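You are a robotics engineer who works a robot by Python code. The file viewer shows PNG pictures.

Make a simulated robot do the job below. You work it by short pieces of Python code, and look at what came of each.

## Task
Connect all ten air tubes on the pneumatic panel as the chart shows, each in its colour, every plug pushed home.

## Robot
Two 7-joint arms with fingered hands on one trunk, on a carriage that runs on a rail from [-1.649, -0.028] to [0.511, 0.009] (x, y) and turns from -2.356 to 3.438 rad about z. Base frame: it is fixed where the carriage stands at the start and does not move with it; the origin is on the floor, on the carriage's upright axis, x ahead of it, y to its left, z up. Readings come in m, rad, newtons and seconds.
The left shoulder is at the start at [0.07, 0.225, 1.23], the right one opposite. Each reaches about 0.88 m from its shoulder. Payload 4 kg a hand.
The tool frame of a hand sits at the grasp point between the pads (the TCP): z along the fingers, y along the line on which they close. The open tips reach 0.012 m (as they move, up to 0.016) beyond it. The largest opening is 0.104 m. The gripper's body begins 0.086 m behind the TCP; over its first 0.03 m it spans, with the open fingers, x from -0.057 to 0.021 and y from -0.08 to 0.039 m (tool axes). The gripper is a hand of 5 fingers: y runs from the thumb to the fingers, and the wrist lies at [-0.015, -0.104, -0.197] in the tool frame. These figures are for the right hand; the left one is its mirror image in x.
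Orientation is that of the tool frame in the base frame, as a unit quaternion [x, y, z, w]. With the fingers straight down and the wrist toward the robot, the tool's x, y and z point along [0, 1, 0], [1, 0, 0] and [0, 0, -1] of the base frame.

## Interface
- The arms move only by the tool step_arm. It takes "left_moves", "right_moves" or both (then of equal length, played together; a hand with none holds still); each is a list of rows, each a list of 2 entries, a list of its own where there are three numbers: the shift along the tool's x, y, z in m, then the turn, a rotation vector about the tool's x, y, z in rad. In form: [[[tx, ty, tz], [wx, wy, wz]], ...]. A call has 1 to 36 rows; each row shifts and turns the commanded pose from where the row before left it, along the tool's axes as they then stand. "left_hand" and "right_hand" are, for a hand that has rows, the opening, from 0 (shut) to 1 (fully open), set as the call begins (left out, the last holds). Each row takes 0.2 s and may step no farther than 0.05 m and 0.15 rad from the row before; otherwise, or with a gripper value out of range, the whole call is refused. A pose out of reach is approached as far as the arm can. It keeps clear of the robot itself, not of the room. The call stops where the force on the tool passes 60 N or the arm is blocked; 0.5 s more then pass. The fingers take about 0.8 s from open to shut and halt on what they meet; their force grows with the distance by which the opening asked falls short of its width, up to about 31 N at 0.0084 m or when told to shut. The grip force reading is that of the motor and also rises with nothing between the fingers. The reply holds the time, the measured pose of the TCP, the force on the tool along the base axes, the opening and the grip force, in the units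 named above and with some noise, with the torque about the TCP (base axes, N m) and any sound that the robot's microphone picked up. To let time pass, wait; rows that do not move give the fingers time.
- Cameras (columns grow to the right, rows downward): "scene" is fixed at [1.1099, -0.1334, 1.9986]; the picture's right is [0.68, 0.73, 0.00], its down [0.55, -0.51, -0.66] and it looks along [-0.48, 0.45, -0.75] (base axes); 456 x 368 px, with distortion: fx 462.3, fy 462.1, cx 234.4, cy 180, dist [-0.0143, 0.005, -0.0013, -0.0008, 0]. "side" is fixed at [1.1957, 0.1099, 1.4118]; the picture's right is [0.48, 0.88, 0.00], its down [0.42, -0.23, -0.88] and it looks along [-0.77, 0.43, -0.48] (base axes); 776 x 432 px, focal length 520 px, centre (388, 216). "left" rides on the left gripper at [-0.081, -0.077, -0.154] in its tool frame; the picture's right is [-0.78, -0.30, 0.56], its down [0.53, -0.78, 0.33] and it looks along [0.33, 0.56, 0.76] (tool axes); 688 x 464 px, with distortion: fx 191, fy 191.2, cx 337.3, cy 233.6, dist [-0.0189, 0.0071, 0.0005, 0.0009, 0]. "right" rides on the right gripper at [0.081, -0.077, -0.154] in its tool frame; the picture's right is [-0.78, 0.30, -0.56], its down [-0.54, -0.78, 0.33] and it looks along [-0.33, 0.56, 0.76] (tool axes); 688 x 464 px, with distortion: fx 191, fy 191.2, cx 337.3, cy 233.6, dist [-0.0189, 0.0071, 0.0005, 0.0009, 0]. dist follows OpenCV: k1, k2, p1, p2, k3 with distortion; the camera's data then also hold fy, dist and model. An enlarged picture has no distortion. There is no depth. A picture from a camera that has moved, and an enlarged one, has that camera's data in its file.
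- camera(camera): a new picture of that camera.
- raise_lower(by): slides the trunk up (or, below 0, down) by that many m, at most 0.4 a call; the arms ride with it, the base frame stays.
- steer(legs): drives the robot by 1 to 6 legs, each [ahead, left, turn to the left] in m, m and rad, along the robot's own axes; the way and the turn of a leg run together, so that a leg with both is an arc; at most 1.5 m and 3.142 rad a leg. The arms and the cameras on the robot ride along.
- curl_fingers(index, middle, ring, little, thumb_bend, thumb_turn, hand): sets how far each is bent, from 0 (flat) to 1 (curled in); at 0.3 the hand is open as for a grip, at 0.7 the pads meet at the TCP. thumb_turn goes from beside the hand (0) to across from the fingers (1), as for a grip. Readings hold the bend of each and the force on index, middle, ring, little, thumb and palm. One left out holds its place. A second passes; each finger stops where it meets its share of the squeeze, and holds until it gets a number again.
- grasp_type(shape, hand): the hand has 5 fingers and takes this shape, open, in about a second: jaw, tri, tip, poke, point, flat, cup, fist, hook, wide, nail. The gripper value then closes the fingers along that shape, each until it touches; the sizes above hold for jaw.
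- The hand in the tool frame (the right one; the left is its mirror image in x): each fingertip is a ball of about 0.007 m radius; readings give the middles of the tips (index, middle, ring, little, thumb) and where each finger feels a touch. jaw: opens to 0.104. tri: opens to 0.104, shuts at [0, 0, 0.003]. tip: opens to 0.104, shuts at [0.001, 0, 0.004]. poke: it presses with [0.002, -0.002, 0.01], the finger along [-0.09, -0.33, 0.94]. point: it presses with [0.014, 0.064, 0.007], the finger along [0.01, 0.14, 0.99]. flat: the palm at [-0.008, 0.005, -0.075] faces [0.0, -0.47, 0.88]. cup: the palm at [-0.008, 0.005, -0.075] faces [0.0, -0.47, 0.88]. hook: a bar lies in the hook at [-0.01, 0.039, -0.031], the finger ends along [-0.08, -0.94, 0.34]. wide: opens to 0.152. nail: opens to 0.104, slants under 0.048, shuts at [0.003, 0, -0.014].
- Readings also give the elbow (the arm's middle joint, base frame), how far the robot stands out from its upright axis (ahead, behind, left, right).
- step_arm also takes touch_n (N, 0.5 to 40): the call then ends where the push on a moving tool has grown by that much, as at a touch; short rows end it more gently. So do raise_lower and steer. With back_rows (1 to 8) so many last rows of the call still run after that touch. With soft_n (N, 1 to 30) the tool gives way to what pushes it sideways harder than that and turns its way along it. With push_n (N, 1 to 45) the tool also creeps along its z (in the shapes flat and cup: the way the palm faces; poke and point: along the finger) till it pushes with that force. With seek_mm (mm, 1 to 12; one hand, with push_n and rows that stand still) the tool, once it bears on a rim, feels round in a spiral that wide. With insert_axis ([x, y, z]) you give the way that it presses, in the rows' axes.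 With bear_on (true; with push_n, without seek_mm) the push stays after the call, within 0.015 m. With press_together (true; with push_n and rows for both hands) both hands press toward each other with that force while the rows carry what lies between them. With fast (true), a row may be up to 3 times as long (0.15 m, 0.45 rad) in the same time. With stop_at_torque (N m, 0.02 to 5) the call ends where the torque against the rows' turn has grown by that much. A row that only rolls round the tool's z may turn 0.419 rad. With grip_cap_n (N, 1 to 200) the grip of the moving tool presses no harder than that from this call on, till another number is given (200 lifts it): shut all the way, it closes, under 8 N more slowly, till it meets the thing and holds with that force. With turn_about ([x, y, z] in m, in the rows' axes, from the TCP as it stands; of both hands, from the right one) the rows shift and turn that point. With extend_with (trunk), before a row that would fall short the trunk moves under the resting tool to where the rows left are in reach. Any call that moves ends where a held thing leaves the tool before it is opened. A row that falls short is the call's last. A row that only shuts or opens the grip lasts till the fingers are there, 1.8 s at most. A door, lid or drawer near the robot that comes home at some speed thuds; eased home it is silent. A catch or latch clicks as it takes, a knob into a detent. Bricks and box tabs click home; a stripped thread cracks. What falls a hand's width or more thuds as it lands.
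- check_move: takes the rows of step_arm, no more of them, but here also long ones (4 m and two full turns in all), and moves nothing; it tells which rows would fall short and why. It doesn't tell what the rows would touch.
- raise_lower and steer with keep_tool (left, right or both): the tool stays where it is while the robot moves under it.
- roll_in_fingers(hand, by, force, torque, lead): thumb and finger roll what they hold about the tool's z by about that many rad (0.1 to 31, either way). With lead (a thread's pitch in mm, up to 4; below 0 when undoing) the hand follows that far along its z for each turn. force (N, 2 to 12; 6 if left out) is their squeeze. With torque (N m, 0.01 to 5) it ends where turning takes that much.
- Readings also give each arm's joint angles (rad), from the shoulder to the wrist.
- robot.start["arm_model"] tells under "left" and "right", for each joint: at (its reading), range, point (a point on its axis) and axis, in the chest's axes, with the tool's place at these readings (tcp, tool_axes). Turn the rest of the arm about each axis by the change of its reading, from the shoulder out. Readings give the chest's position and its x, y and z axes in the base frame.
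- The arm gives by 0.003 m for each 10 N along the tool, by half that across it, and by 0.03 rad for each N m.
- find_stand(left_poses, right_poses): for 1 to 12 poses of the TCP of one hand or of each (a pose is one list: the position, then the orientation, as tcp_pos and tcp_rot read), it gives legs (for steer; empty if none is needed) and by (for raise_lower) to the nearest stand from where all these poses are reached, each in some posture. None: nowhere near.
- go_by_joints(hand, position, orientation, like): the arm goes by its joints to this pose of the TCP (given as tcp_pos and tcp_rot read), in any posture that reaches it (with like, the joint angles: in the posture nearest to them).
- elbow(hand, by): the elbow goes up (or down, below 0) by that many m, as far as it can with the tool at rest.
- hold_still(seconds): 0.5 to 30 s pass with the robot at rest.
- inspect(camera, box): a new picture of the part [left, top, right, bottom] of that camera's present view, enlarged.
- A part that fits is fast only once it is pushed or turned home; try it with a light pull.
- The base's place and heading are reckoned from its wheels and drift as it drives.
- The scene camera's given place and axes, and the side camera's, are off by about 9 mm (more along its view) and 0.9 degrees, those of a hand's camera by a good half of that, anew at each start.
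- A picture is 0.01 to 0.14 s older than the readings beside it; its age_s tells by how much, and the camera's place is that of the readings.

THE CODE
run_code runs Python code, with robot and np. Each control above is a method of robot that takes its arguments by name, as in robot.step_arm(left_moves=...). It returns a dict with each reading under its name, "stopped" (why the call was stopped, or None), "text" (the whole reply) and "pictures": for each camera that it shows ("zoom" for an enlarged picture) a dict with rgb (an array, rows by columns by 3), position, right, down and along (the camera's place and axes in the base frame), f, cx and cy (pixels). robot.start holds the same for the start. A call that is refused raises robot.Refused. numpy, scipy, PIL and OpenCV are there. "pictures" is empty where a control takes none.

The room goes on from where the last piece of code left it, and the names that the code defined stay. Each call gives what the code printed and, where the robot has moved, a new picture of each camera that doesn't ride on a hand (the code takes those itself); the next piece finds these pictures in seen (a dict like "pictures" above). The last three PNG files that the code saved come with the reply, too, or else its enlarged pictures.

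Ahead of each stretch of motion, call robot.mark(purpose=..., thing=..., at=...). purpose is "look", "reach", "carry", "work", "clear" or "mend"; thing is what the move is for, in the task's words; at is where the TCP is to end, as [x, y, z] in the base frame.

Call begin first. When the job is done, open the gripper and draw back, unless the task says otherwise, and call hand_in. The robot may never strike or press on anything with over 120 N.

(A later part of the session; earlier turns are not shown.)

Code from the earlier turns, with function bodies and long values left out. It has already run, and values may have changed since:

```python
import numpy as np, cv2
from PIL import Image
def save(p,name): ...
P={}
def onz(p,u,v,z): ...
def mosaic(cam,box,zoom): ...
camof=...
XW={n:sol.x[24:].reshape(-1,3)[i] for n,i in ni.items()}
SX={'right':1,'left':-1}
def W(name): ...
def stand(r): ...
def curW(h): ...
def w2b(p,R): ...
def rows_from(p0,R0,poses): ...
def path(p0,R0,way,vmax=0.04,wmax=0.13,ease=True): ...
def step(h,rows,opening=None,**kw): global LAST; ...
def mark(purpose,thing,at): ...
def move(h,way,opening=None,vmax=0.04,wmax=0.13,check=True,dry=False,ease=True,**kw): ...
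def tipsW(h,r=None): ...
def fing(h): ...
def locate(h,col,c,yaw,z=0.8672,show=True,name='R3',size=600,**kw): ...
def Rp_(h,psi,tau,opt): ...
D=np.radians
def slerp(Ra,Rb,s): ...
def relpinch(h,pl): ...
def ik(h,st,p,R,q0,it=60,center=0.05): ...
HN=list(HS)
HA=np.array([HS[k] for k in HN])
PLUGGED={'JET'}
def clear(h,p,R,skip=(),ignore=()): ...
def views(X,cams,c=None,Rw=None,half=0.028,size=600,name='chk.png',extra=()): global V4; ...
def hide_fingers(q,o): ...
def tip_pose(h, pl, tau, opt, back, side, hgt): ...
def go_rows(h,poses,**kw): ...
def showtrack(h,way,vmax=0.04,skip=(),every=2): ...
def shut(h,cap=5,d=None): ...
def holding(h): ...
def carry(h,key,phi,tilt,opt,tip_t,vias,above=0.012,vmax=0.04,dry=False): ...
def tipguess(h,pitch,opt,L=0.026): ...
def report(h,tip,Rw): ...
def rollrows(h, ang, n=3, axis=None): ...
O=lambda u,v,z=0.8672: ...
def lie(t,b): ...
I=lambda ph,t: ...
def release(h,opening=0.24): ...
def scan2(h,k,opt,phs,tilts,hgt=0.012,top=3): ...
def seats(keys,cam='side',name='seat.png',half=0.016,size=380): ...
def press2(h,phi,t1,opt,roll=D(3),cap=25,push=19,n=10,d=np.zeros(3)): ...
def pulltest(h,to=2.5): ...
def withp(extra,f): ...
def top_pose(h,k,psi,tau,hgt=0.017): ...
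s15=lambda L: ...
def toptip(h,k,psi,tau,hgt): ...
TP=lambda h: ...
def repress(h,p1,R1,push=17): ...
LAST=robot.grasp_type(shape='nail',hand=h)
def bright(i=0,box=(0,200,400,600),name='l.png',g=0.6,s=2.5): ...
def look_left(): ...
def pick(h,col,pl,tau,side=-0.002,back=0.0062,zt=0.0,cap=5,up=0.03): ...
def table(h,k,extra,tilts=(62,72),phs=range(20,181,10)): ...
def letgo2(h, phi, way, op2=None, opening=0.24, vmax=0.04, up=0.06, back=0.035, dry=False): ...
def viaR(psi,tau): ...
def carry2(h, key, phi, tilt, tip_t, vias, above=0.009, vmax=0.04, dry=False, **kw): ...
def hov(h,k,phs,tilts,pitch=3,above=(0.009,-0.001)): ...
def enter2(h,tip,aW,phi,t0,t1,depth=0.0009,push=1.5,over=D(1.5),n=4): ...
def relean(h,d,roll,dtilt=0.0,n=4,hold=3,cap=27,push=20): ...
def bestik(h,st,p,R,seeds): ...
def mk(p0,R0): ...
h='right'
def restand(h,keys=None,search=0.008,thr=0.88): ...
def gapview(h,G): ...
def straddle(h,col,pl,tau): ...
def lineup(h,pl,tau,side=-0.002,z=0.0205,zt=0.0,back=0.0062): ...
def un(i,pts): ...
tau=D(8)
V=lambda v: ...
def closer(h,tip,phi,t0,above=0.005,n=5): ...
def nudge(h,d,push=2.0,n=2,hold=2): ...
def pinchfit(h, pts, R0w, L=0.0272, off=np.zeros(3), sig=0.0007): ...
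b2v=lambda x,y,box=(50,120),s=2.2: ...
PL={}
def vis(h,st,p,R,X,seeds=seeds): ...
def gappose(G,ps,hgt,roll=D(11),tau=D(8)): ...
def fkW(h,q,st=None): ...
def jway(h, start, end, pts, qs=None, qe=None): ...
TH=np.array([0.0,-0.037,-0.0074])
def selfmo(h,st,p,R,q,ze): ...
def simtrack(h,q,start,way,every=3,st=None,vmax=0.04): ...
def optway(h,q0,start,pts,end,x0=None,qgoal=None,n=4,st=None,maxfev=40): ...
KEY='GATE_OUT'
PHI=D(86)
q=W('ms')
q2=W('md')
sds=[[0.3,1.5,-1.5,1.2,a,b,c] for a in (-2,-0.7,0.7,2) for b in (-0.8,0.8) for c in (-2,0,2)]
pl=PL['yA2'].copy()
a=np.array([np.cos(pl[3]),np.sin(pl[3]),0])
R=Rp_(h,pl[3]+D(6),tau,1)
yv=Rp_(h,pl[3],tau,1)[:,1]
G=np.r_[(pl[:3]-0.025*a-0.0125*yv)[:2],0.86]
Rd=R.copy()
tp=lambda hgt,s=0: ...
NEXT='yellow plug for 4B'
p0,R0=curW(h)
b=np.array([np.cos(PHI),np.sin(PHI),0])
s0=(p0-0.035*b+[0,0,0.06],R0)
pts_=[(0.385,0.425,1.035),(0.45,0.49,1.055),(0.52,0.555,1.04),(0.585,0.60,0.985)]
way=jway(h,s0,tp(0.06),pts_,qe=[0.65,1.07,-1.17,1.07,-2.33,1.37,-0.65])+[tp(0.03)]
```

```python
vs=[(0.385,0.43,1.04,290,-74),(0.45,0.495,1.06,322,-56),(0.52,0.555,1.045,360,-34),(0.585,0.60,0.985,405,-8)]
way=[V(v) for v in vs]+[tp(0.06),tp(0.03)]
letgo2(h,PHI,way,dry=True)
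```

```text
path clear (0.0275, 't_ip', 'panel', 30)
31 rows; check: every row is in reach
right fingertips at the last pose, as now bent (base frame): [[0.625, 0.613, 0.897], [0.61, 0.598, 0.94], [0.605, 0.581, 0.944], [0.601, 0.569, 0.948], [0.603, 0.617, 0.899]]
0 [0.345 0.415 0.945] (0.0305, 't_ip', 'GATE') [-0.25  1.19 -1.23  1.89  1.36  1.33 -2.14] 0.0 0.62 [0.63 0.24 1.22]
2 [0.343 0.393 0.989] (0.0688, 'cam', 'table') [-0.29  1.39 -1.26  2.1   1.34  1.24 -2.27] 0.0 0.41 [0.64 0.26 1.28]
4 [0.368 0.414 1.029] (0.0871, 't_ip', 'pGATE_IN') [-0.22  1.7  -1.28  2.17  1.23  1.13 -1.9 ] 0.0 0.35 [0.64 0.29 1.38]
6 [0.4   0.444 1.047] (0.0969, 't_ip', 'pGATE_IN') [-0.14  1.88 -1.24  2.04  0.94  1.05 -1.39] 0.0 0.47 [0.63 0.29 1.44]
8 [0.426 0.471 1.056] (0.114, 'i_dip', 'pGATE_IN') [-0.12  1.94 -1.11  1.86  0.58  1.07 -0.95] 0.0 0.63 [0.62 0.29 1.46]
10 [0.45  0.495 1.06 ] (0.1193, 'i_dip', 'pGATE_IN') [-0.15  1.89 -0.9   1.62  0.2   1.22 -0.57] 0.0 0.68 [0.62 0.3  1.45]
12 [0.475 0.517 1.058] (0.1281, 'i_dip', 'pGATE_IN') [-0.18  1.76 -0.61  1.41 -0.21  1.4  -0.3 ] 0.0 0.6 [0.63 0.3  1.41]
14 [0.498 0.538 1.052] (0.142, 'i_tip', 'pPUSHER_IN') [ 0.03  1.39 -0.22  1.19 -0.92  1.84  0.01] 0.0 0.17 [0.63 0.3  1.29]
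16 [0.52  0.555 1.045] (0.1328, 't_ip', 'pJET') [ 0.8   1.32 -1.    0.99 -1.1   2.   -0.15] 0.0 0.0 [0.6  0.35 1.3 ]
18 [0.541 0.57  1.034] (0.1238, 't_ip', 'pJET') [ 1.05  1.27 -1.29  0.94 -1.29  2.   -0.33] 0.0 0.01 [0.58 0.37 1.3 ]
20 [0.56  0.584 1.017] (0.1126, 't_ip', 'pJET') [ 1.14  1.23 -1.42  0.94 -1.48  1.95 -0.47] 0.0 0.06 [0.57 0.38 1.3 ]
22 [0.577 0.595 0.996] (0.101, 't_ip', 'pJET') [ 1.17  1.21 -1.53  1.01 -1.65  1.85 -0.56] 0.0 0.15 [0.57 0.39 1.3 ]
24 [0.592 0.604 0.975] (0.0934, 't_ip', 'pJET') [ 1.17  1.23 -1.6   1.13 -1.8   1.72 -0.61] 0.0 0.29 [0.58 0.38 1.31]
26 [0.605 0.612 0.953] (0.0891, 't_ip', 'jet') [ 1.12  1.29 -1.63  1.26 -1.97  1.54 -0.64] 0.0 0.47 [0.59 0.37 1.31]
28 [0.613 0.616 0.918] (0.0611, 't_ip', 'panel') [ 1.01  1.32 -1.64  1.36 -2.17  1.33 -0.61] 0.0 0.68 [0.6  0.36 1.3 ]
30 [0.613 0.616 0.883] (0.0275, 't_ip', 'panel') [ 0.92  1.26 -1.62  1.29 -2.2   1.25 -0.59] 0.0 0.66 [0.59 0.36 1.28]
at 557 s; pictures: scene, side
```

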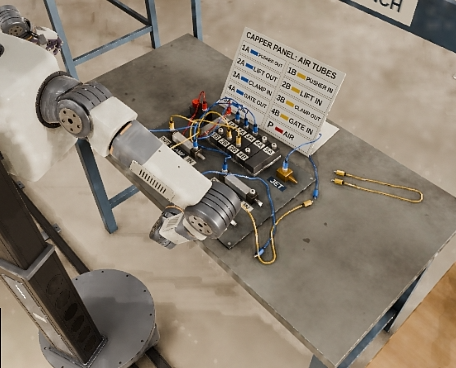

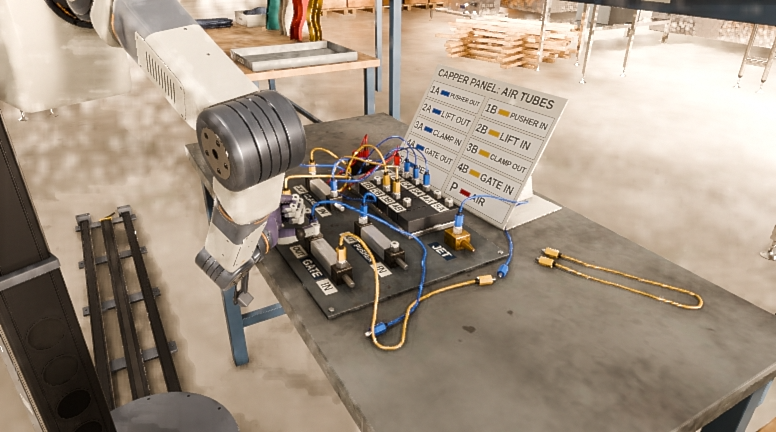

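```python
q0=ik(h,stand(LAST),*w2b(*s0),LAST[h+'_joint angles'],it=20,center=0.03)[0]
w,c=optway(h,q0,s0,[v[:3] for v in vs],tp(0.06),x0=[x[1] for x in way[:4]],qgoal=np.array([0,0,0,0,-2.17,1.33,-0.61]),maxfev=12)
way2=w+[tp(0.03)]; letgo2(h,PHI,way2,dry=True)
```

```text
cost 19.1 offsets [26. 37. 31. 20.]
path clear (0.0275, 't_ip', 'panel', 29)
30 rows; check: every row is in reach
right fingertips at the last pose, as now bent (base frame): [[0.625, 0.612, 0.897], [0.61, 0.598, 0.94], [0.605, 0.581, 0.944], [0.601, 0.569, 0.948], [0.603, 0.616, 0.899]]
0 [0.345 0.415 0.945] (0.0304, 't_ip', 'GATE') [-0.25  1.19 -1.23  1.89  1.36  1.33 -2.14] 0.0 0.62 [0.63 0.24 1.22]
2 [0.343 0.393 0.99 ] (0.0694, 'cam', 'table') [-0.29  1.4  -1.26  2.1   1.34  1.24 -2.28] 0.0 0.41 [0.64 0.26 1.28]
4 [0.35  0.399 1.015] (0.0674, 'cam', 'table') [-0.24  1.55 -1.28  2.08  1.15  1.18 -2.18] 0.0 0.43 [0.64 0.28 1.33]
6 [0.369 0.416 1.031] (0.0714, 'cam', 'panel') [-0.17  1.66 -1.28  1.97  0.9   1.17 -1.99] 0.0 0.54 [0.64 0.29 1.37]
8 [0.389 0.433 1.042] (0.0751, 't_base', 'pGATE_IN') [-0.09  1.72 -1.25  1.84  0.64  1.18 -1.82] 0.0 0.67 [0.64 0.29 1.39]
10 [0.407 0.452 1.051] (0.0716, 'i_mcp', 'pGATE_IN') [-0.03  1.8  -1.18  1.77  0.4   1.13 -1.65] 0.0 0.74 [0.64 0.29 1.42]
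12 [0.428 0.474 1.058] (0.0786, 'i_pip', 'pGATE_IN') [ 0.01  1.83 -1.07  1.68  0.11  1.14 -1.47] 0.0 0.73 [0.64 0.29 1.43]
14 [0.451 0.496 1.06 ] (0.0932, 'i_pip', 'pGATE_IN') [ 0.03  1.82 -0.91  1.58 -0.2   1.19 -1.32] 0.0 0.74 [0.63 0.29 1.43]
16 [0.479 0.521 1.057] (0.1204, 'm_pip', 'pGATE_IN') [ 0.    1.79 -0.72  1.49 -0.53  1.26 -1.14] 0.0 0.75 [0.63 0.29 1.42]
18 [0.509 0.546 1.049] (0.133, 'i_dip', 'pPUSHER_IN') [-0.05  1.68 -0.45  1.4  -0.93  1.41 -1.  ] 0.0 0.6 [0.64 0.3  1.38]
20 [0.541 0.571 1.033] (0.1379, 't_ip', 'pJET') [ 0.15  1.41 -0.29  1.31 -1.5   1.74 -0.91] 0.0 0.27 [0.63 0.3  1.3 ]
22 [0.574 0.593 1.   ] (0.1123, 't_ip', 'pJET') [ 0.49  1.29 -0.59  1.19 -1.83  1.8  -0.96] 0.0 0.21 [0.61 0.33 1.27]
24 [0.595 0.606 0.969] (0.0983, 't_ip', 'pJET') [ 0.59  1.28 -0.82  1.22 -2.    1.68 -0.92] 0.0 0.33 [0.6  0.34 1.27]
26 [0.61  0.614 0.939] (0.0835, 't_ip', 'jet') [ 0.58  1.31 -0.98  1.32 -2.17  1.49 -0.8 ] 0.0 0.51 [0.6  0.34 1.28]
28 [0.613 0.616 0.896] (0.0395, 't_ip', 'panel') [ 0.56  1.26 -1.11  1.32 -2.33  1.37 -0.67] 0.0 0.53 [0.6  0.34 1.26]
29 [0.613 0.616 0.883] (0.0275, 't_ip', 'panel') [ 0.58  1.24 -1.14  1.29 -2.33  1.34 -0.67] 0.0 0.53 [0.59 0.34 1.26]
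at 557 s; pictures: scene, side
```

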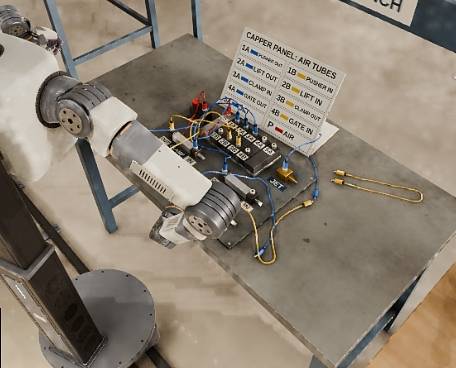

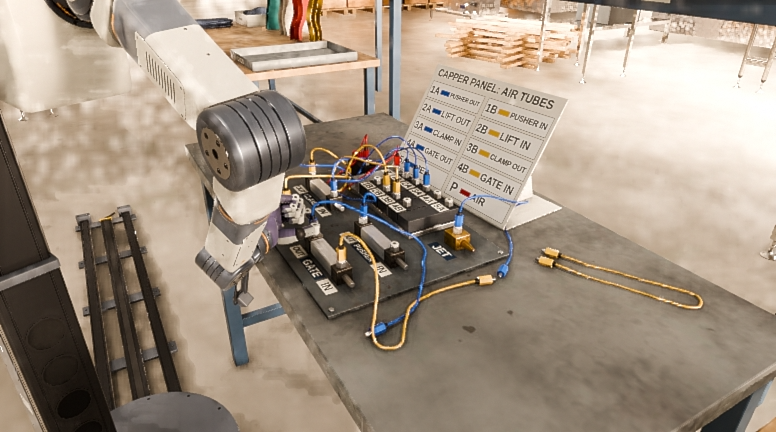

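```python
def tubeclear(h,way,poly,start=None,vmax=0.04):
    poly=np.array(poly); Y=np.concatenate([np.linspace(a,b,8) for a,b in zip(poly[:-1],poly[1:])]); ps,_=path(*(start or curW(h)),way,vmax); out=[]
    for i,(p,R) in enumerate(ps):
        X=(HA[:,:3]*[SX[h],1,1])@R.T+p; d=np.linalg.norm(X[:,None]-Y[None],axis=2).min(1)-HA[:,3]; out.append((round(float(d.min()),3),HN[d.argmin()],i))
    return min(out)
YA=[(0.472,0.413,0.95),(0.485,0.42,0.978),(0.52,0.425,0.968),(0.56,0.42,0.935),(0.60,0.41,0.90),(0.64,0.395,0.87)]
tc=tubeclear(h,[s0]+way2,YA); print(tc)
if tc[0]>0.012:
    letgo2(h,PHI,way2,op2=0.55); fing(h); gapview(h,G,4); seats(['GATE_OUT','GATE_IN','3B','PUSHER_OUT'])
```

```text
(0.033, 'cam', 9)
path clear (0.0275, 't_ip', 'panel', 29)
30 rows; check: every row is in reach
right fingertips at the last pose, as now bent (base frame): [[0.625, 0.612, 0.897], [0.61, 0.598, 0.94], [0.605, 0.581, 0.944], [0.601, 0.569, 0.948], [0.603, 0.616, 0.899]]
t 557.4 stopped None | pos [0.3475, 0.4247, 0.9326] F [0.4, 0.2, 0.0] T [-0.04, -0.03, 0.01] open 0.028 grip 0.2
   q [-0.206, 1.169, -1.246, 1.845, 1.361, 1.325, -2.103] elbow [0.6223, 0.2456, 1.2105] chest [0.1481, 0.0014, 1.3583] base [0.1513, 0.004, 1.963]
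    ["right joints allow a turn about the tool's z of: [6.283, -0.698]", 'stops so far: 1, the hardest at 72 N']
t 564.5 stopped None | pos [0.6168, 0.615, 0.919] F [0.4, -0.4, -0.6] T [0.03, 0.01, 0.0] open 0.0256 grip 0.0
   q [0.459, 1.276, -0.911, 1.354, -2.335, 1.443, -0.737] elbow [0.604, 0.3294, 1.2643] chest [0.1482, 0.0018, 1.3581] base [0.1513, 0.004, 1.963]
    ["right joints allow a turn about the tool's z of: [1.571, -1.222]", 'stops so far: 1, the hardest at 72 N']
t 565.3 stopped None | pos [0.6167, 0.6143, 0.8818] F [1.0, -0.4, -0.3] T [-0.03, 0.0, -0.05] open 0.0573 grip 0.1
   q [0.44, 1.208, -0.937, 1.279, -2.395, 1.379, -0.712] elbow [0.5931, 0.3349, 1.2419] chest [0.1483, 0.0021, 1.3581] base [0.1513, 0.004, 1.963]
    ["right joints allow a turn about the tool's z of: [1.396, -1.047]", 'stops so far: 1, the hardest at 72 N']
   tips [0.0001, 0.0346, -0.0074] [-0.0004, -0.0354, -0.0078] ff [0.1, 0.0, 0.0, 0.0, 0.0, 0.0] tipsW [[0.6481, 0.6087, 0.8891], [0.5793, 0.6216, 0.8895]]
at 565 s; pictures: scene, side, l.png, seat.png
```

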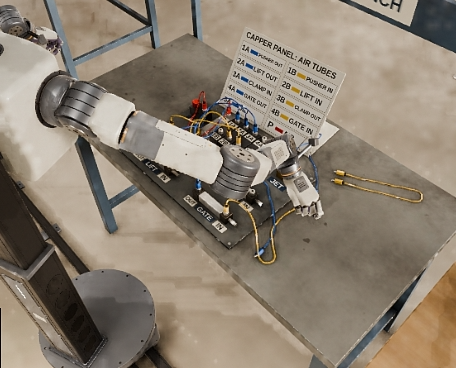

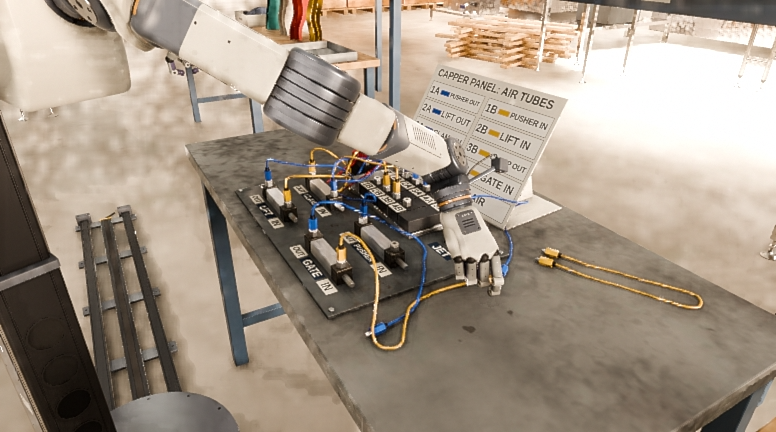

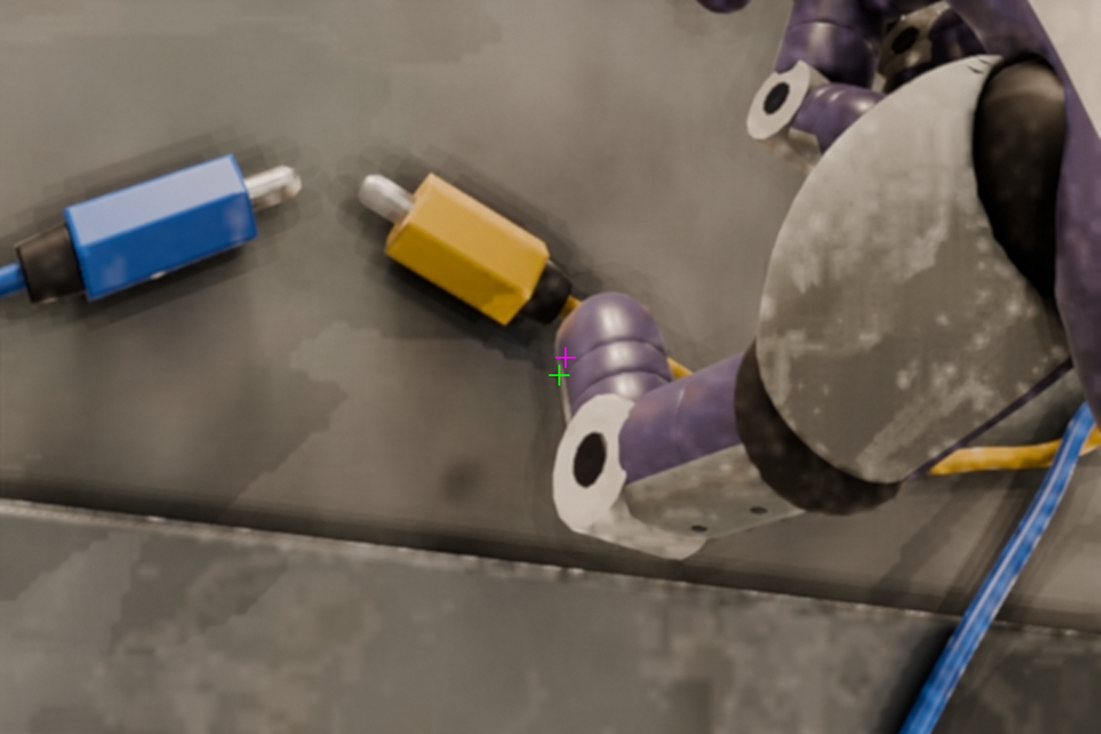

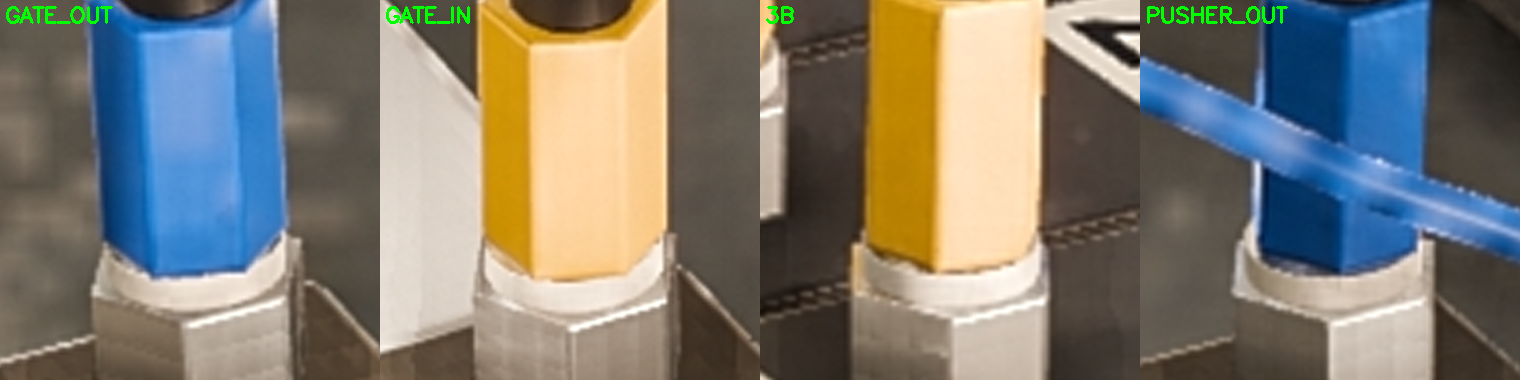

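```python
p0,R0=curW(h); t=tipsW(h)[4]; yv=R0[:,1]*[1,1,0]; yv/=np.linalg.norm(yv)
Gc=G+yv*0.001; d=np.r_[Gc[:2]-t[:2],0.8708-t[2]]; print(d)
poses=[(p0+d*[1,1,0.4],R0),(p0+d*[1,1,0.8],R0),(p0+d,R0)]+[(p0+d+yv*s,R0) for s in (0.005,0.011,0.016,0.019)]
print(robot.check_move(right_moves=rows_from(p0,R0,poses))['text'][:30])
mark('reach',NEXT,poses[-1][0]); step(h,rows_from(p0,R0,poses)); fing(h)
gapview(h,G+yv*0.015,4)
```

```text
[-0.0019  0.0003 -0.0187]
every row is in reach
right fi
t 567.1 stopped None | pos [0.6322, 0.6117, 0.8649] F [-0.9, 0.6, -0.2] T [0.01, -0.02, 0.01] open 0.0573 grip 0.1
   q [0.417, 1.19, -0.948, 1.213, -2.398, 1.314, -0.724] elbow [0.5904, 0.3292, 1.2316] chest [0.1482, 0.0018, 1.3581] base [0.1513, 0.004, 1.963]
    ["right joints allow a turn about the tool's z of: [1.222, -0.873]", 'stops so far: 1, the hardest at 72 N']
   tips [-0.0005, 0.0365, -0.0065] [-0.0004, -0.0354, -0.0078] ff [0.0, 0.0, 0.0, 0.0, 0.0, 0.0] tipsW [[0.6654, 0.6053, 0.8713], [0.5948, 0.6191, 0.8726]]
at 567 s; pictures: scene, side, l.png
```

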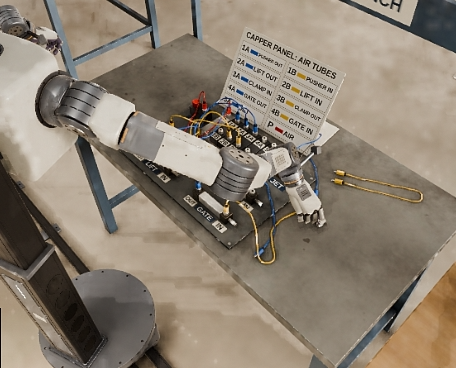

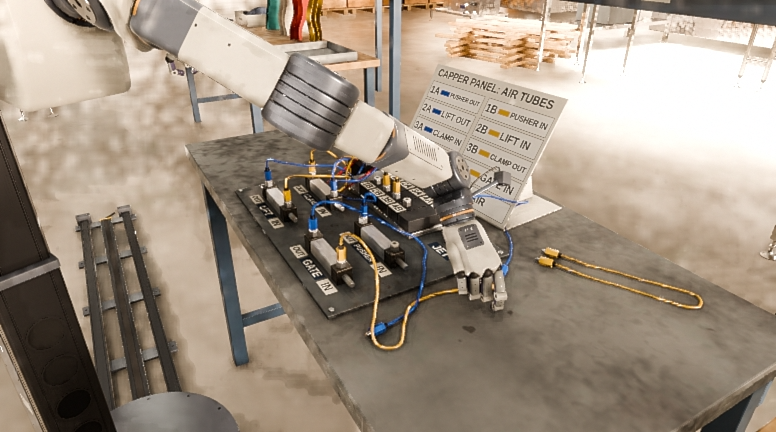

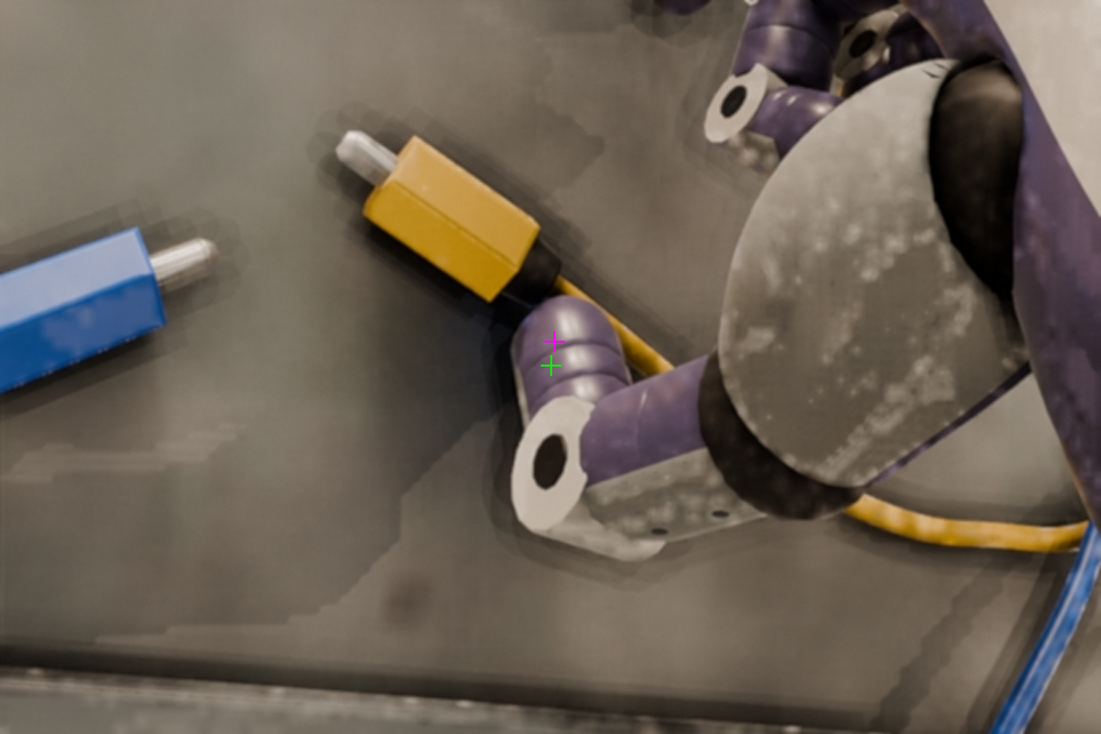

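```python
q=W('h1'); s=1.6
pl=np.r_[lie(onz(q,339/s,141/s,0.8672),onz(q,555/s,284/s,0.8672)),0,0]; pl=locate(h,'yellow',pl[:3],pl[3],hide=hide_fingers,show=False)
print(clear(h,*tip_pose(h,pl,tau,1,0.006,0,0.007),ignore=('table',)))
def straddle2(h,col,pl,tau):
    pA,RA=tip_pose(h,pl,tau,1,0.014,0.012,0.033); p0,R0=curW(h)
    mark('reach',NEXT,tip_pose(h,pl,tau,1,0.006,0,0.007)[0])
    go_rows(h,[(p0+(pA-p0)*[0.25,0.25,0.5],slerp(R0,RA,0.45)),(pA,RA)])
    move(h,[tip_pose(h,pl,tau,1,0.007,-0.001,0.026)],opening=0.24,vmax=0.008); fing(h)
    pl=locate(h,col,pl[:3],pl[3],hide=hide_fingers); relpinch(h,pl); return pl
pl=straddle2(h,'yellow',pl,tau)
```

```text
plug [ 0.6106  0.6393  0.8672  1.1998 -0.0012  0.0335] yaw 68.7 err 0.00014
(0.0034, 't_ip', 'panel')
t 568.2 stopped None | pos [0.6202, 0.6207, 0.8779] F [0.1, 0.2, -0.2] T [-0.01, 0.0, -0.02] open 0.0573 grip 0.0
   q [0.496, 1.131, -0.918, 1.15, -2.368, 1.464, -0.66] elbow [0.577, 0.3452, 1.2255] chest [0.148, 0.002, 1.3581] base [0.1513, 0.004, 1.963]
    ["right joints allow a turn about the tool's z of: [1.047, -1.222]", 'stops so far: 1, the hardest at 72 N']
t 569.7 stopped None | pos [0.6101, 0.6317, 0.8711] F [-0.2, -0.4, 0.0] T [-0.02, 0.02, -0.01] open 0.0254 grip 0.2
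   q [0.534, 1.08, -0.927, 1.089, -2.395, 1.468, -0.679] elbow [0.5621, 0.3546, 1.2144] chest [0.1482, 0.0019, 1.3581] base [0.1513, 0.004, 1.963]
    ["right joints allow a turn about the tool's z of: [0.873, -1.222]", 'stops so far: 1, the hardest at 72 N']
   tips [0.0028, 0.0193, -0.0138] [0.0035, -0.0208, -0.0154] ff [0.0, 0.0, 0.0, 0.0, 0.0, 0.0] tipsW [[0.626, 0.6274, 0.8851], [0.5888, 0.6424, 0.8869]]
plug [ 0.6111  0.6403  0.8672  1.1644 -0.0005 -0.0024] yaw 66.7 err 9e-05
pinch rel. to plug (mm): along -6.4 side -1.5 up 18.8
at 570 s; pictures: scene, side, chk.png
```

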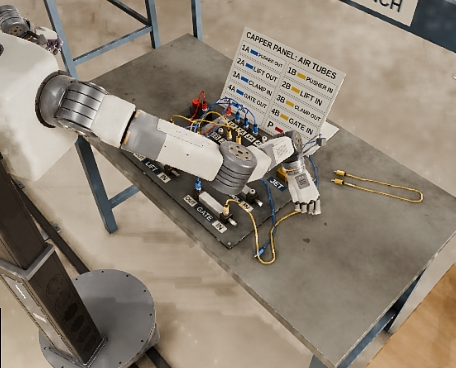

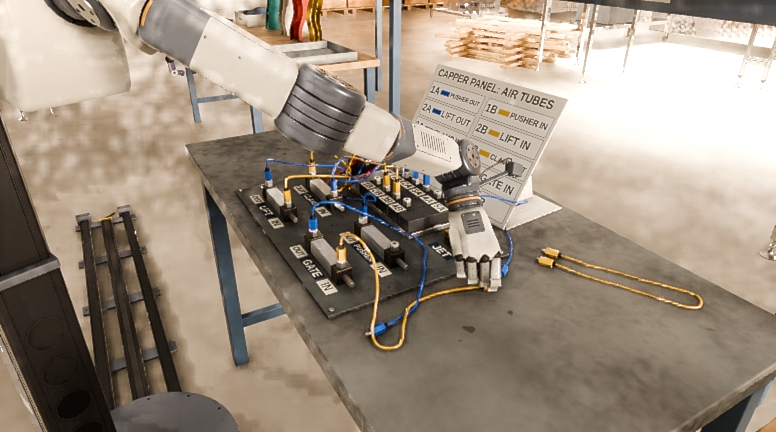

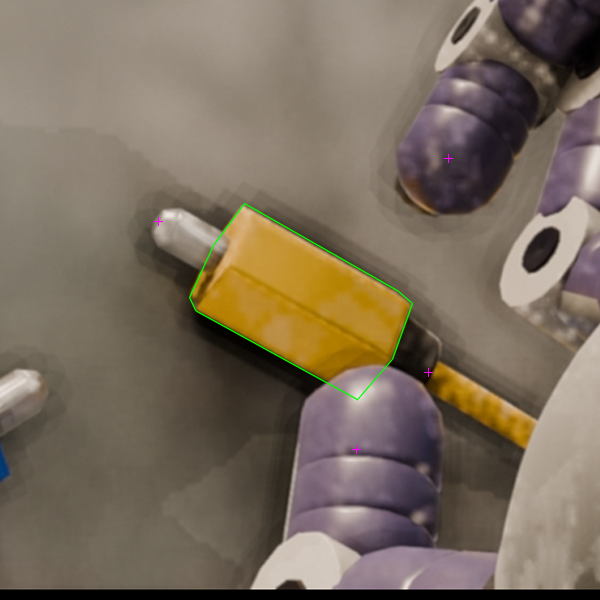

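```python
pick(h,'yellow',pl,tau,side=-0.001,back=0.005)
```

```text
t 571.6 stopped stopped in row 6 (right hand): the force on the tool changed by as much as was asked; the commanded pose now lies on the row's line, as far along as the tool got | pos [0.6115, 0.6341, 0.8533] F [-0.1, 0.4, 0.3] T [0.0, 0.02, -0.01] open 0.0257 grip 0.1
   q [0.552, 1.023, -0.935, 0.991, -2.407, 1.445, -0.679] elbow [0.5501, 0.359, 1.2035] chest [0.148, 0.0016, 1.358] base [0.1513, 0.004, 1.963]
    ['right_touch: [-, -, -, -, [-0.0024, -0.0215, -0.0077]]', "right joints allow a turn about the tool's z of: [0.698, -1.222]", 'stops so far: 1, the hardest at 72 N', "stopped in row 6 (right hand): the force on the tool changed by as much as was asked; the commanded pose now lies on the row's line, as far along as the tool got"]
   tips [0.0036, 0.0198, -0.0144] [0.0011, -0.0211, -0.0152] ff [0.0, 0.0, 0.0, 0.1, 1.0, 0.1] tipsW [[0.6279, 0.6297, 0.8681], [0.5893, 0.6434, 0.8685]]
plug [0.6111 0.6407 0.8672 1.1653 0.     0.0094] yaw 66.8 err 8e-05
pinch rel. to plug (mm): along -4.8 side -0.6 up 1.1
t 573.1 stopped None | pos [0.6103, 0.6317, 0.8536] F [-0.7, -0.1, 2.4] T [0.02, 0.02, 0.01] open 0.0102 grip 5.0
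   q [0.546, 1.025, -0.937, 0.997, -2.407, 1.445, -0.674] elbow [0.5501, 0.3553, 1.2022] chest [0.147, 0.0018, 1.3586] base [0.1513, 0.004, 1.963]
    ['right_touch: [[0.0033, 0.0063, -0.0127], -, -, -, [0.0012, -0.0089, -0.0131]]', "right joints allow a turn about the tool's z of: [0.698, -1.222]", 'stops so far: 1, the hardest at 72 N']
   tips [0.0026, 0.0112, -0.0143] [0.0028, -0.0138, -0.0151] ff [6.3, 0.1, 0.0, 0.0, 6.7, 0.1] tipsW [[0.6184, 0.6298, 0.8682], [0.5954, 0.6397, 0.8689]]
t 574.5 stopped None | pos [0.6106, 0.6308, 0.8811] F [-0.7, 0.4, -1.0] T [-0.01, 0.02, -0.02] open 0.0098 grip 5.2
   q [0.548, 1.087, -0.925, 1.1, -2.381, 1.503, -0.661] elbow [0.566, 0.3576, 1.22] chest [0.1479, 0.0022, 1.3584] base [0.1513, 0.004, 1.963]
    ['right_touch: [[0.0034, 0.0061, -0.0151], -, -, -, [0.0023, -0.009, -0.0131]]', "right joints allow a turn about the tool's z of: [0.873, -1.222]", 'stops so far: 1, the hardest at 72 N']
   tips [0.0026, 0.0112, -0.0143] [0.0028, -0.0138, -0.0151] ff [4.4, 0.0, 0.1, 0.0, 4.3, 0.1] tipsW [[0.6187, 0.6289, 0.8957], [0.5957, 0.6388, 0.8964]]
holding True
at 574 s; pictures: scene, side, chk.png
```

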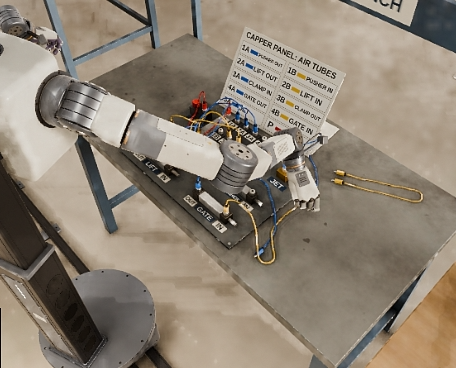

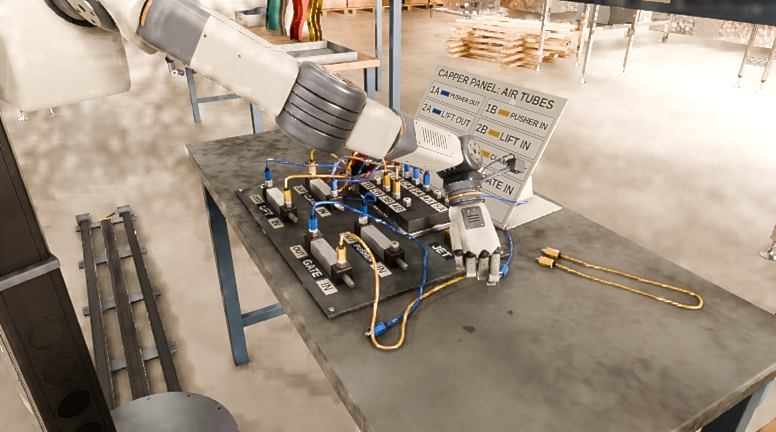

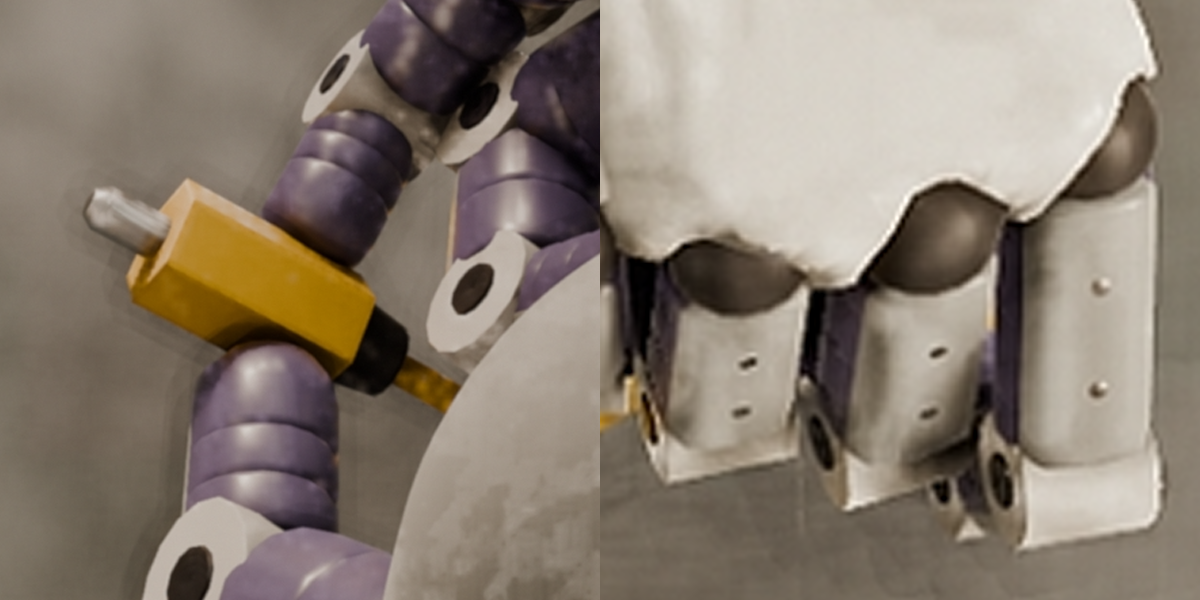

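```python
KEY='4B'; PHI=D(143); CARRY='yellow plug to 4B'
vias=[(0.585,0.612,0.935,412,2),(0.51,0.595,0.985,378,-16),(0.425,0.60,1.0,345,-38),(0.355,0.622,0.99,328,-55)]
carry2(h,KEY,PHI,D(64),tipguess(h,0,1),vias,dry=True); hov(h,KEY,[140,143,147],[64,70],pitch=0)
```

```text
path clear (0.0126, 'i_dip', 'p3B', 19)
0 [0.604 0.628 0.893] (0.035, 't_ip', 'panel') [ 0.6   1.11 -0.98  1.12 -2.31  1.55 -0.63] 0.0 0.46 [0.57 0.36 1.23]
2 [0.585 0.612 0.935] (0.0645, 't_ip', 'jet') [ 0.74  1.15 -1.07  1.14 -2.11  1.74 -0.53] 0.0 0.27 [0.57 0.37 1.25]
4 [0.558 0.602 0.96 ] (0.0637, 't_ip', 'pJET') [ 0.87  1.14 -1.14  1.07 -1.89  1.86 -0.43] 0.0 0.15 [0.56 0.38 1.26]
6 [0.529 0.596 0.978] (0.0601, 't_ip', 'pJET') [ 0.97  1.12 -1.22  0.97 -1.65  1.93 -0.31] 0.0 0.08 [0.55 0.39 1.27]
8 [0.499 0.595 0.988] (0.0578, 't_ip', 'pJET') [ 1.02  1.11 -1.27  0.9  -1.41  1.94 -0.2 ] 0.0 0.07 [0.55 0.4  1.28]
10 [0.469 0.596 0.996] (0.0593, 't_ip', 'pJET') [ 1.01  1.15 -1.27  0.9  -1.15  1.87 -0.08] 0.0 0.14 [0.56 0.39 1.28]
12 [0.436 0.599 1.   ] (0.0612, 't_ip', 'pJET') [ 0.94  1.2  -1.25  0.96 -0.91  1.74  0.03] 0.0 0.26 [0.57 0.38 1.28]
14 [0.398 0.606 0.998] (0.0653, 't_ip', 'pJET') [ 0.81  1.25 -1.2   1.07 -0.68  1.53  0.05] 0.0 0.48 [0.59 0.36 1.28]
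16 [0.352 0.623 0.99 ] (0.0677, 'i_tip', 'p4B') [ 0.67  1.25 -1.13  1.16 -0.46  1.29 -0.03] 0.0 0.71 [0.59 0.35 1.27]
18 [0.314 0.643 0.967] (0.0171, 'i_dip', 'p3B') [ 0.59  1.14 -1.07  1.1  -0.36  1.2  -0.16] 0.0 0.81 [0.57 0.35 1.23]
19 [0.314 0.643 0.952] (0.0126, 'i_dip', 'p3B') [ 0.58  1.11 -1.06  1.05 -0.36  1.21 -0.19] 0.0 0.79 [0.57 0.36 1.22]
20 rows; check: every row is in reach
right fingertips at the last pose, as now bent (base frame): [[0.322, 0.626, 0.956], [0.357, 0.617, 0.986], [0.358, 0.62, 1.003], [0.358, 0.62, 1.017], [0.337, 0.646, 0.957]]
140 64 [(11.5, 'i_dip', 'p3B'), (38.0, 'i_dip', 'manifold')] [(9.3, 'i_dip', 'p3B'), (28.0, 'i_dip', 'manifold')]
140 70 [(14.0, 'i_dip', 'p3B'), (38.5, 'i_dip', 'manifold')] [(11.8, 'i_dip', 'p3B'), (28.5, 'i_dip', 'manifold')]
143 64 [(12.6, 'i_dip', 'p3B'), (38.0, 'i_dip', 'manifold')] [(10.4, 'i_dip', 'p3B'), (28.0, 'i_dip', 'manifold')]
143 70 [(15.1, 'i_dip', 'p3B'), (38.5, 'i_dip', 'manifold')] [(13.0, 'i_dip', 'p3B'), (28.5, 'i_dip', 'manifold')]
147 64 [(14.0, 'i_dip', 'p3B'), (38.0, 'i_dip', 'manifold')] [(12.0, 'i_dip', 'p3B'), (28.0, 'i_dip', 'manifold')]
147 70 [(16.6, 'i_dip', 'p3B'), (37.9, 'flange', 'pJET')] [(14.6, 'i_dip', 'p3B'), (28.5, 'i_dip', 'manifold')]
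at 574 s; pictures: scene, side
```

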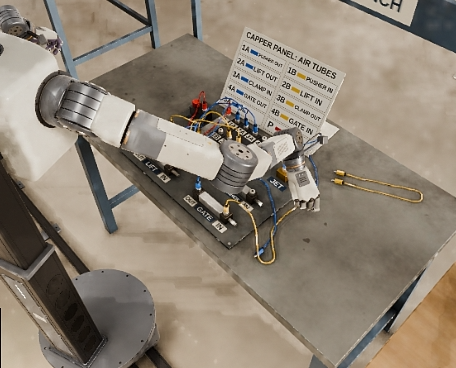

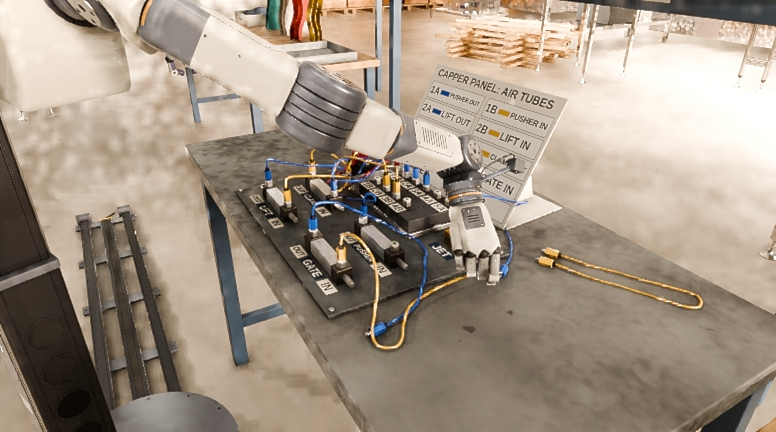

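```python
vias=[(0.585,0.608,0.935,412,2),(0.51,0.585,0.985,378,-14),(0.425,0.595,1.0,345,-36),(0.355,0.622,0.99,328,-55)]
carry2(h,KEY,PHI,D(65),tipguess(h,0,1),vias,vmax=0.032,opening=0,grip_cap_n=8)
P['ms']=mosaic('scene',[200,135,345,275],7); camof['ms']='scene'; save(P['ms'],'ms.png')
views(XW[KEY]+[0,0,0.012],[h,'side'],half=0.026); bright(0,box=(50,120,600,520),s=2.2,g=0.7)
```

```text
path clear (0.013, 'i_dip', 'p3B', 20)
t 579.1 stopped None | pos [0.3178, 0.6436, 0.9532] F [-0.6, -0.3, -0.6] T [-0.04, 0.0, 0.03] open 0.0079 grip 7.9
   q [0.38, 1.014, -0.658, 1.028, -0.618, 1.295, -0.082] elbow [0.5594, 0.3372, 1.1928] chest [0.1485, 0.003, 1.3594] base [0.1513, 0.004, 1.963]
    ['right_touch: [[0.0033, 0.0059, -0.0147], -, -, -, [0.0029, -0.0087, -0.0147]]', "right joints allow a turn about the tool's z of: [5.934, -2.269]", 'stops so far: 1, the hardest at 72 N']
   tips [0.0027, 0.0102, -0.0135] [0.0032, -0.0131, -0.0158] ff [7.9, 0.0, 0.0, 0.0, 7.9, 0.1] tipsW [[0.32, 0.6288, 0.9566], [0.3358, 0.6461, 0.9569]]
holding True
at 580 s; pictures: scene, side, ms.png, chk.png, l.png
```

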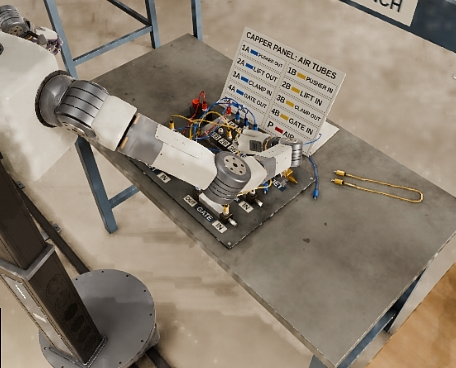

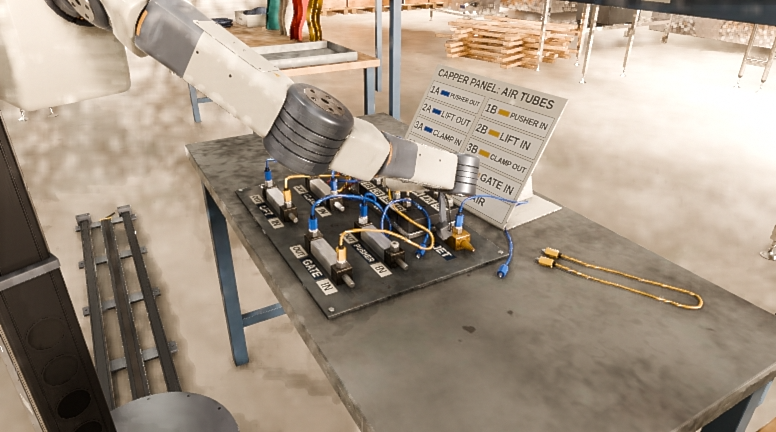

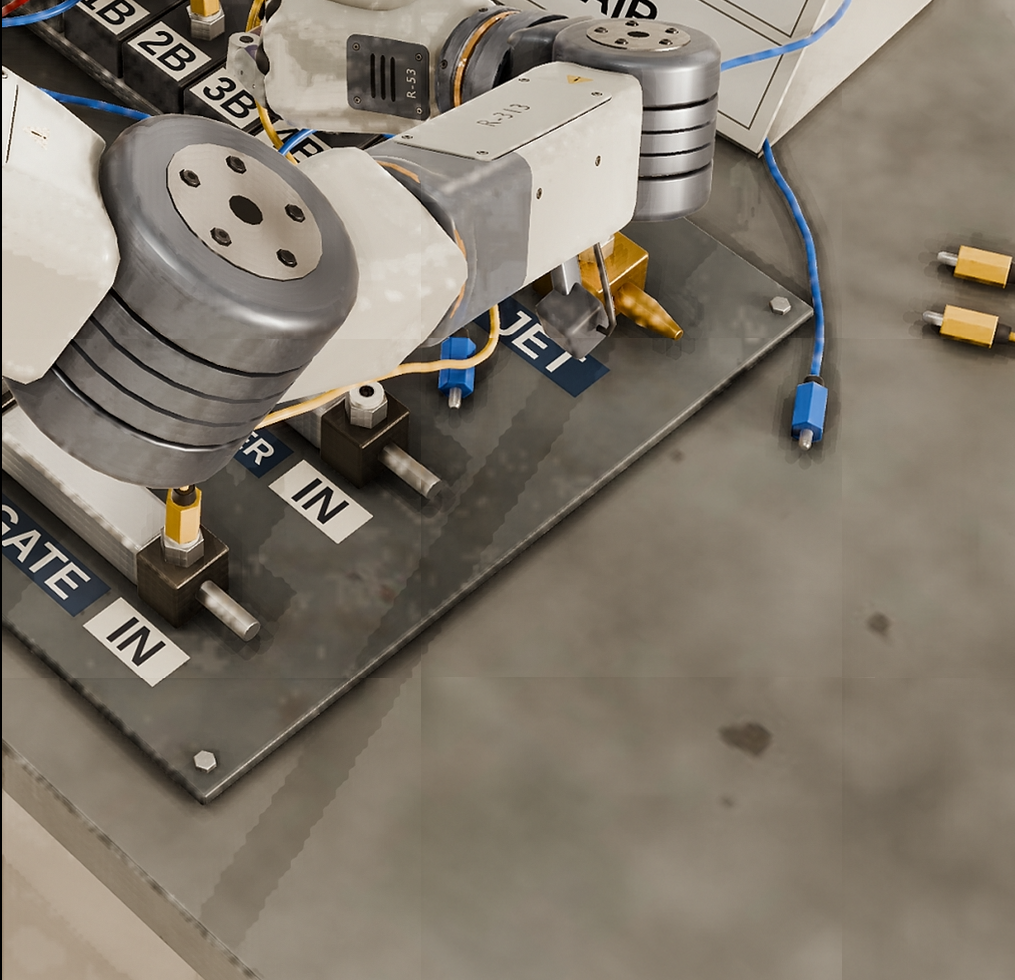

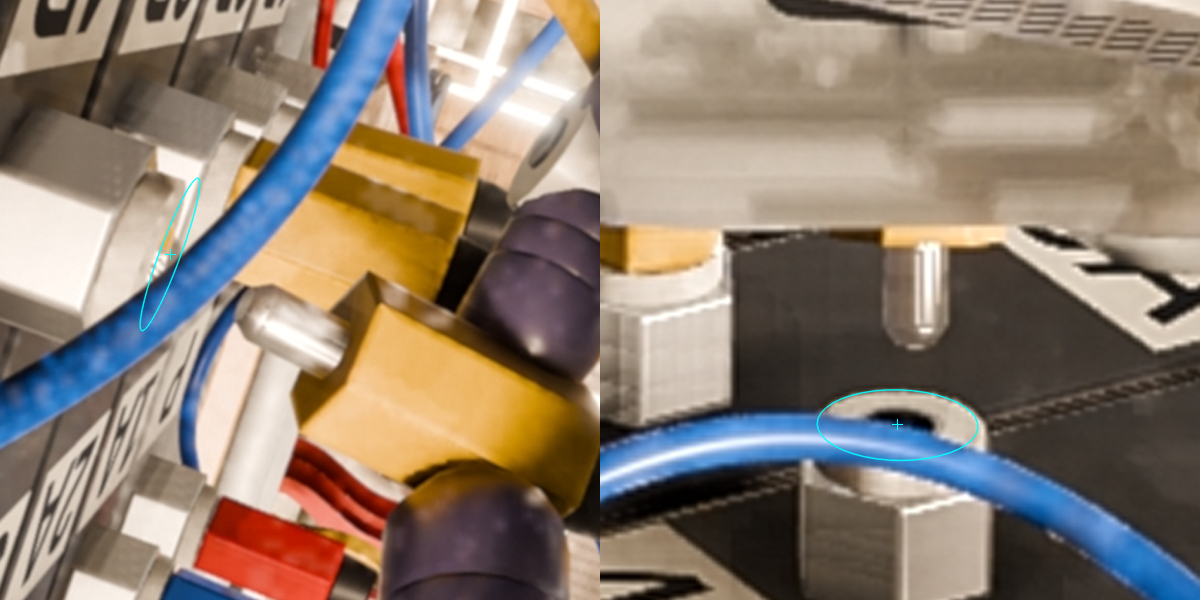

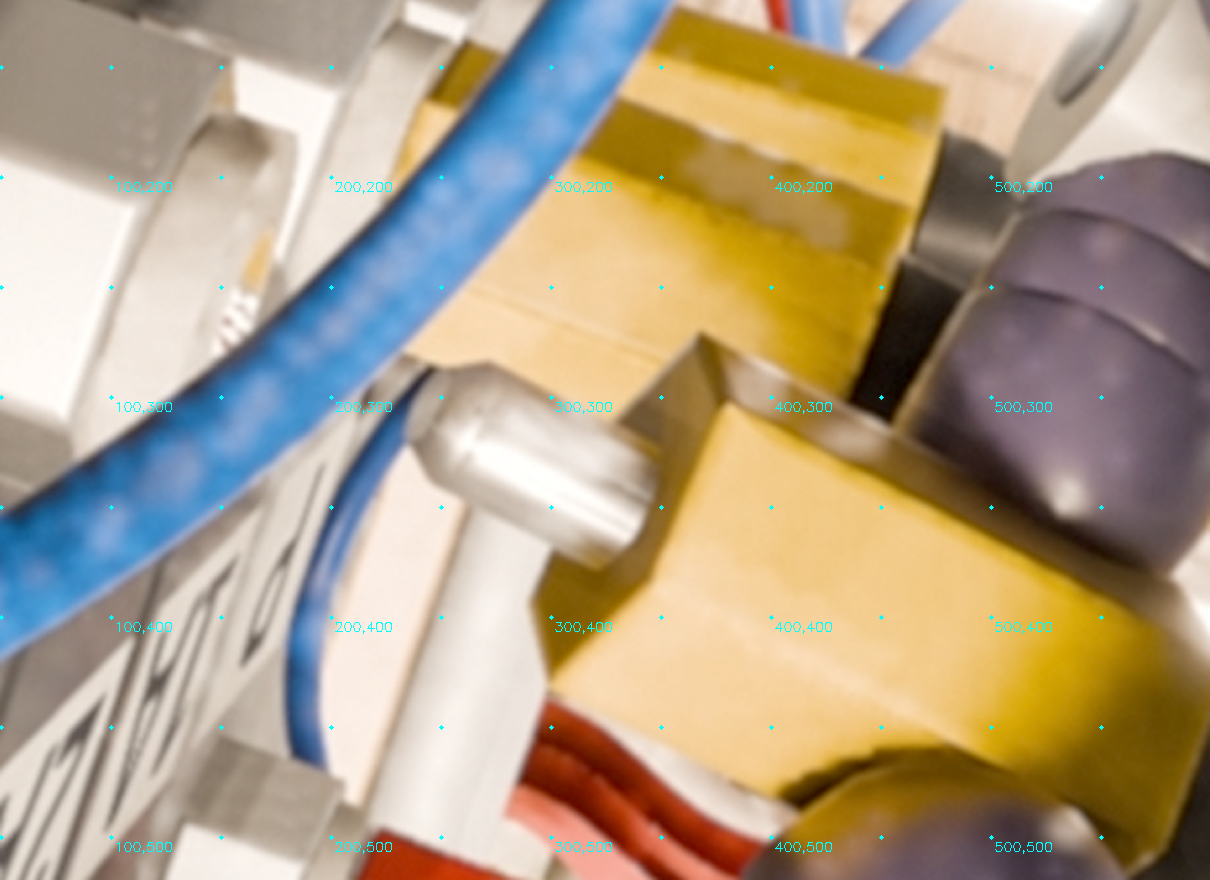

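```python
P['md']=mosaic('side',[300,170,490,290],7); camof['md']='side'; save(P['md'],'md.png')
q=robot.camera(camera='right')['pictures']['right']; Image.fromarray(cv2.resize(q['rgb'],None,fx=1.8,fy=1.8,interpolation=cv2.INTER_CUBIC)).save('r.png')
```

```text
at 580 s; pictures: md.png, r.png
```

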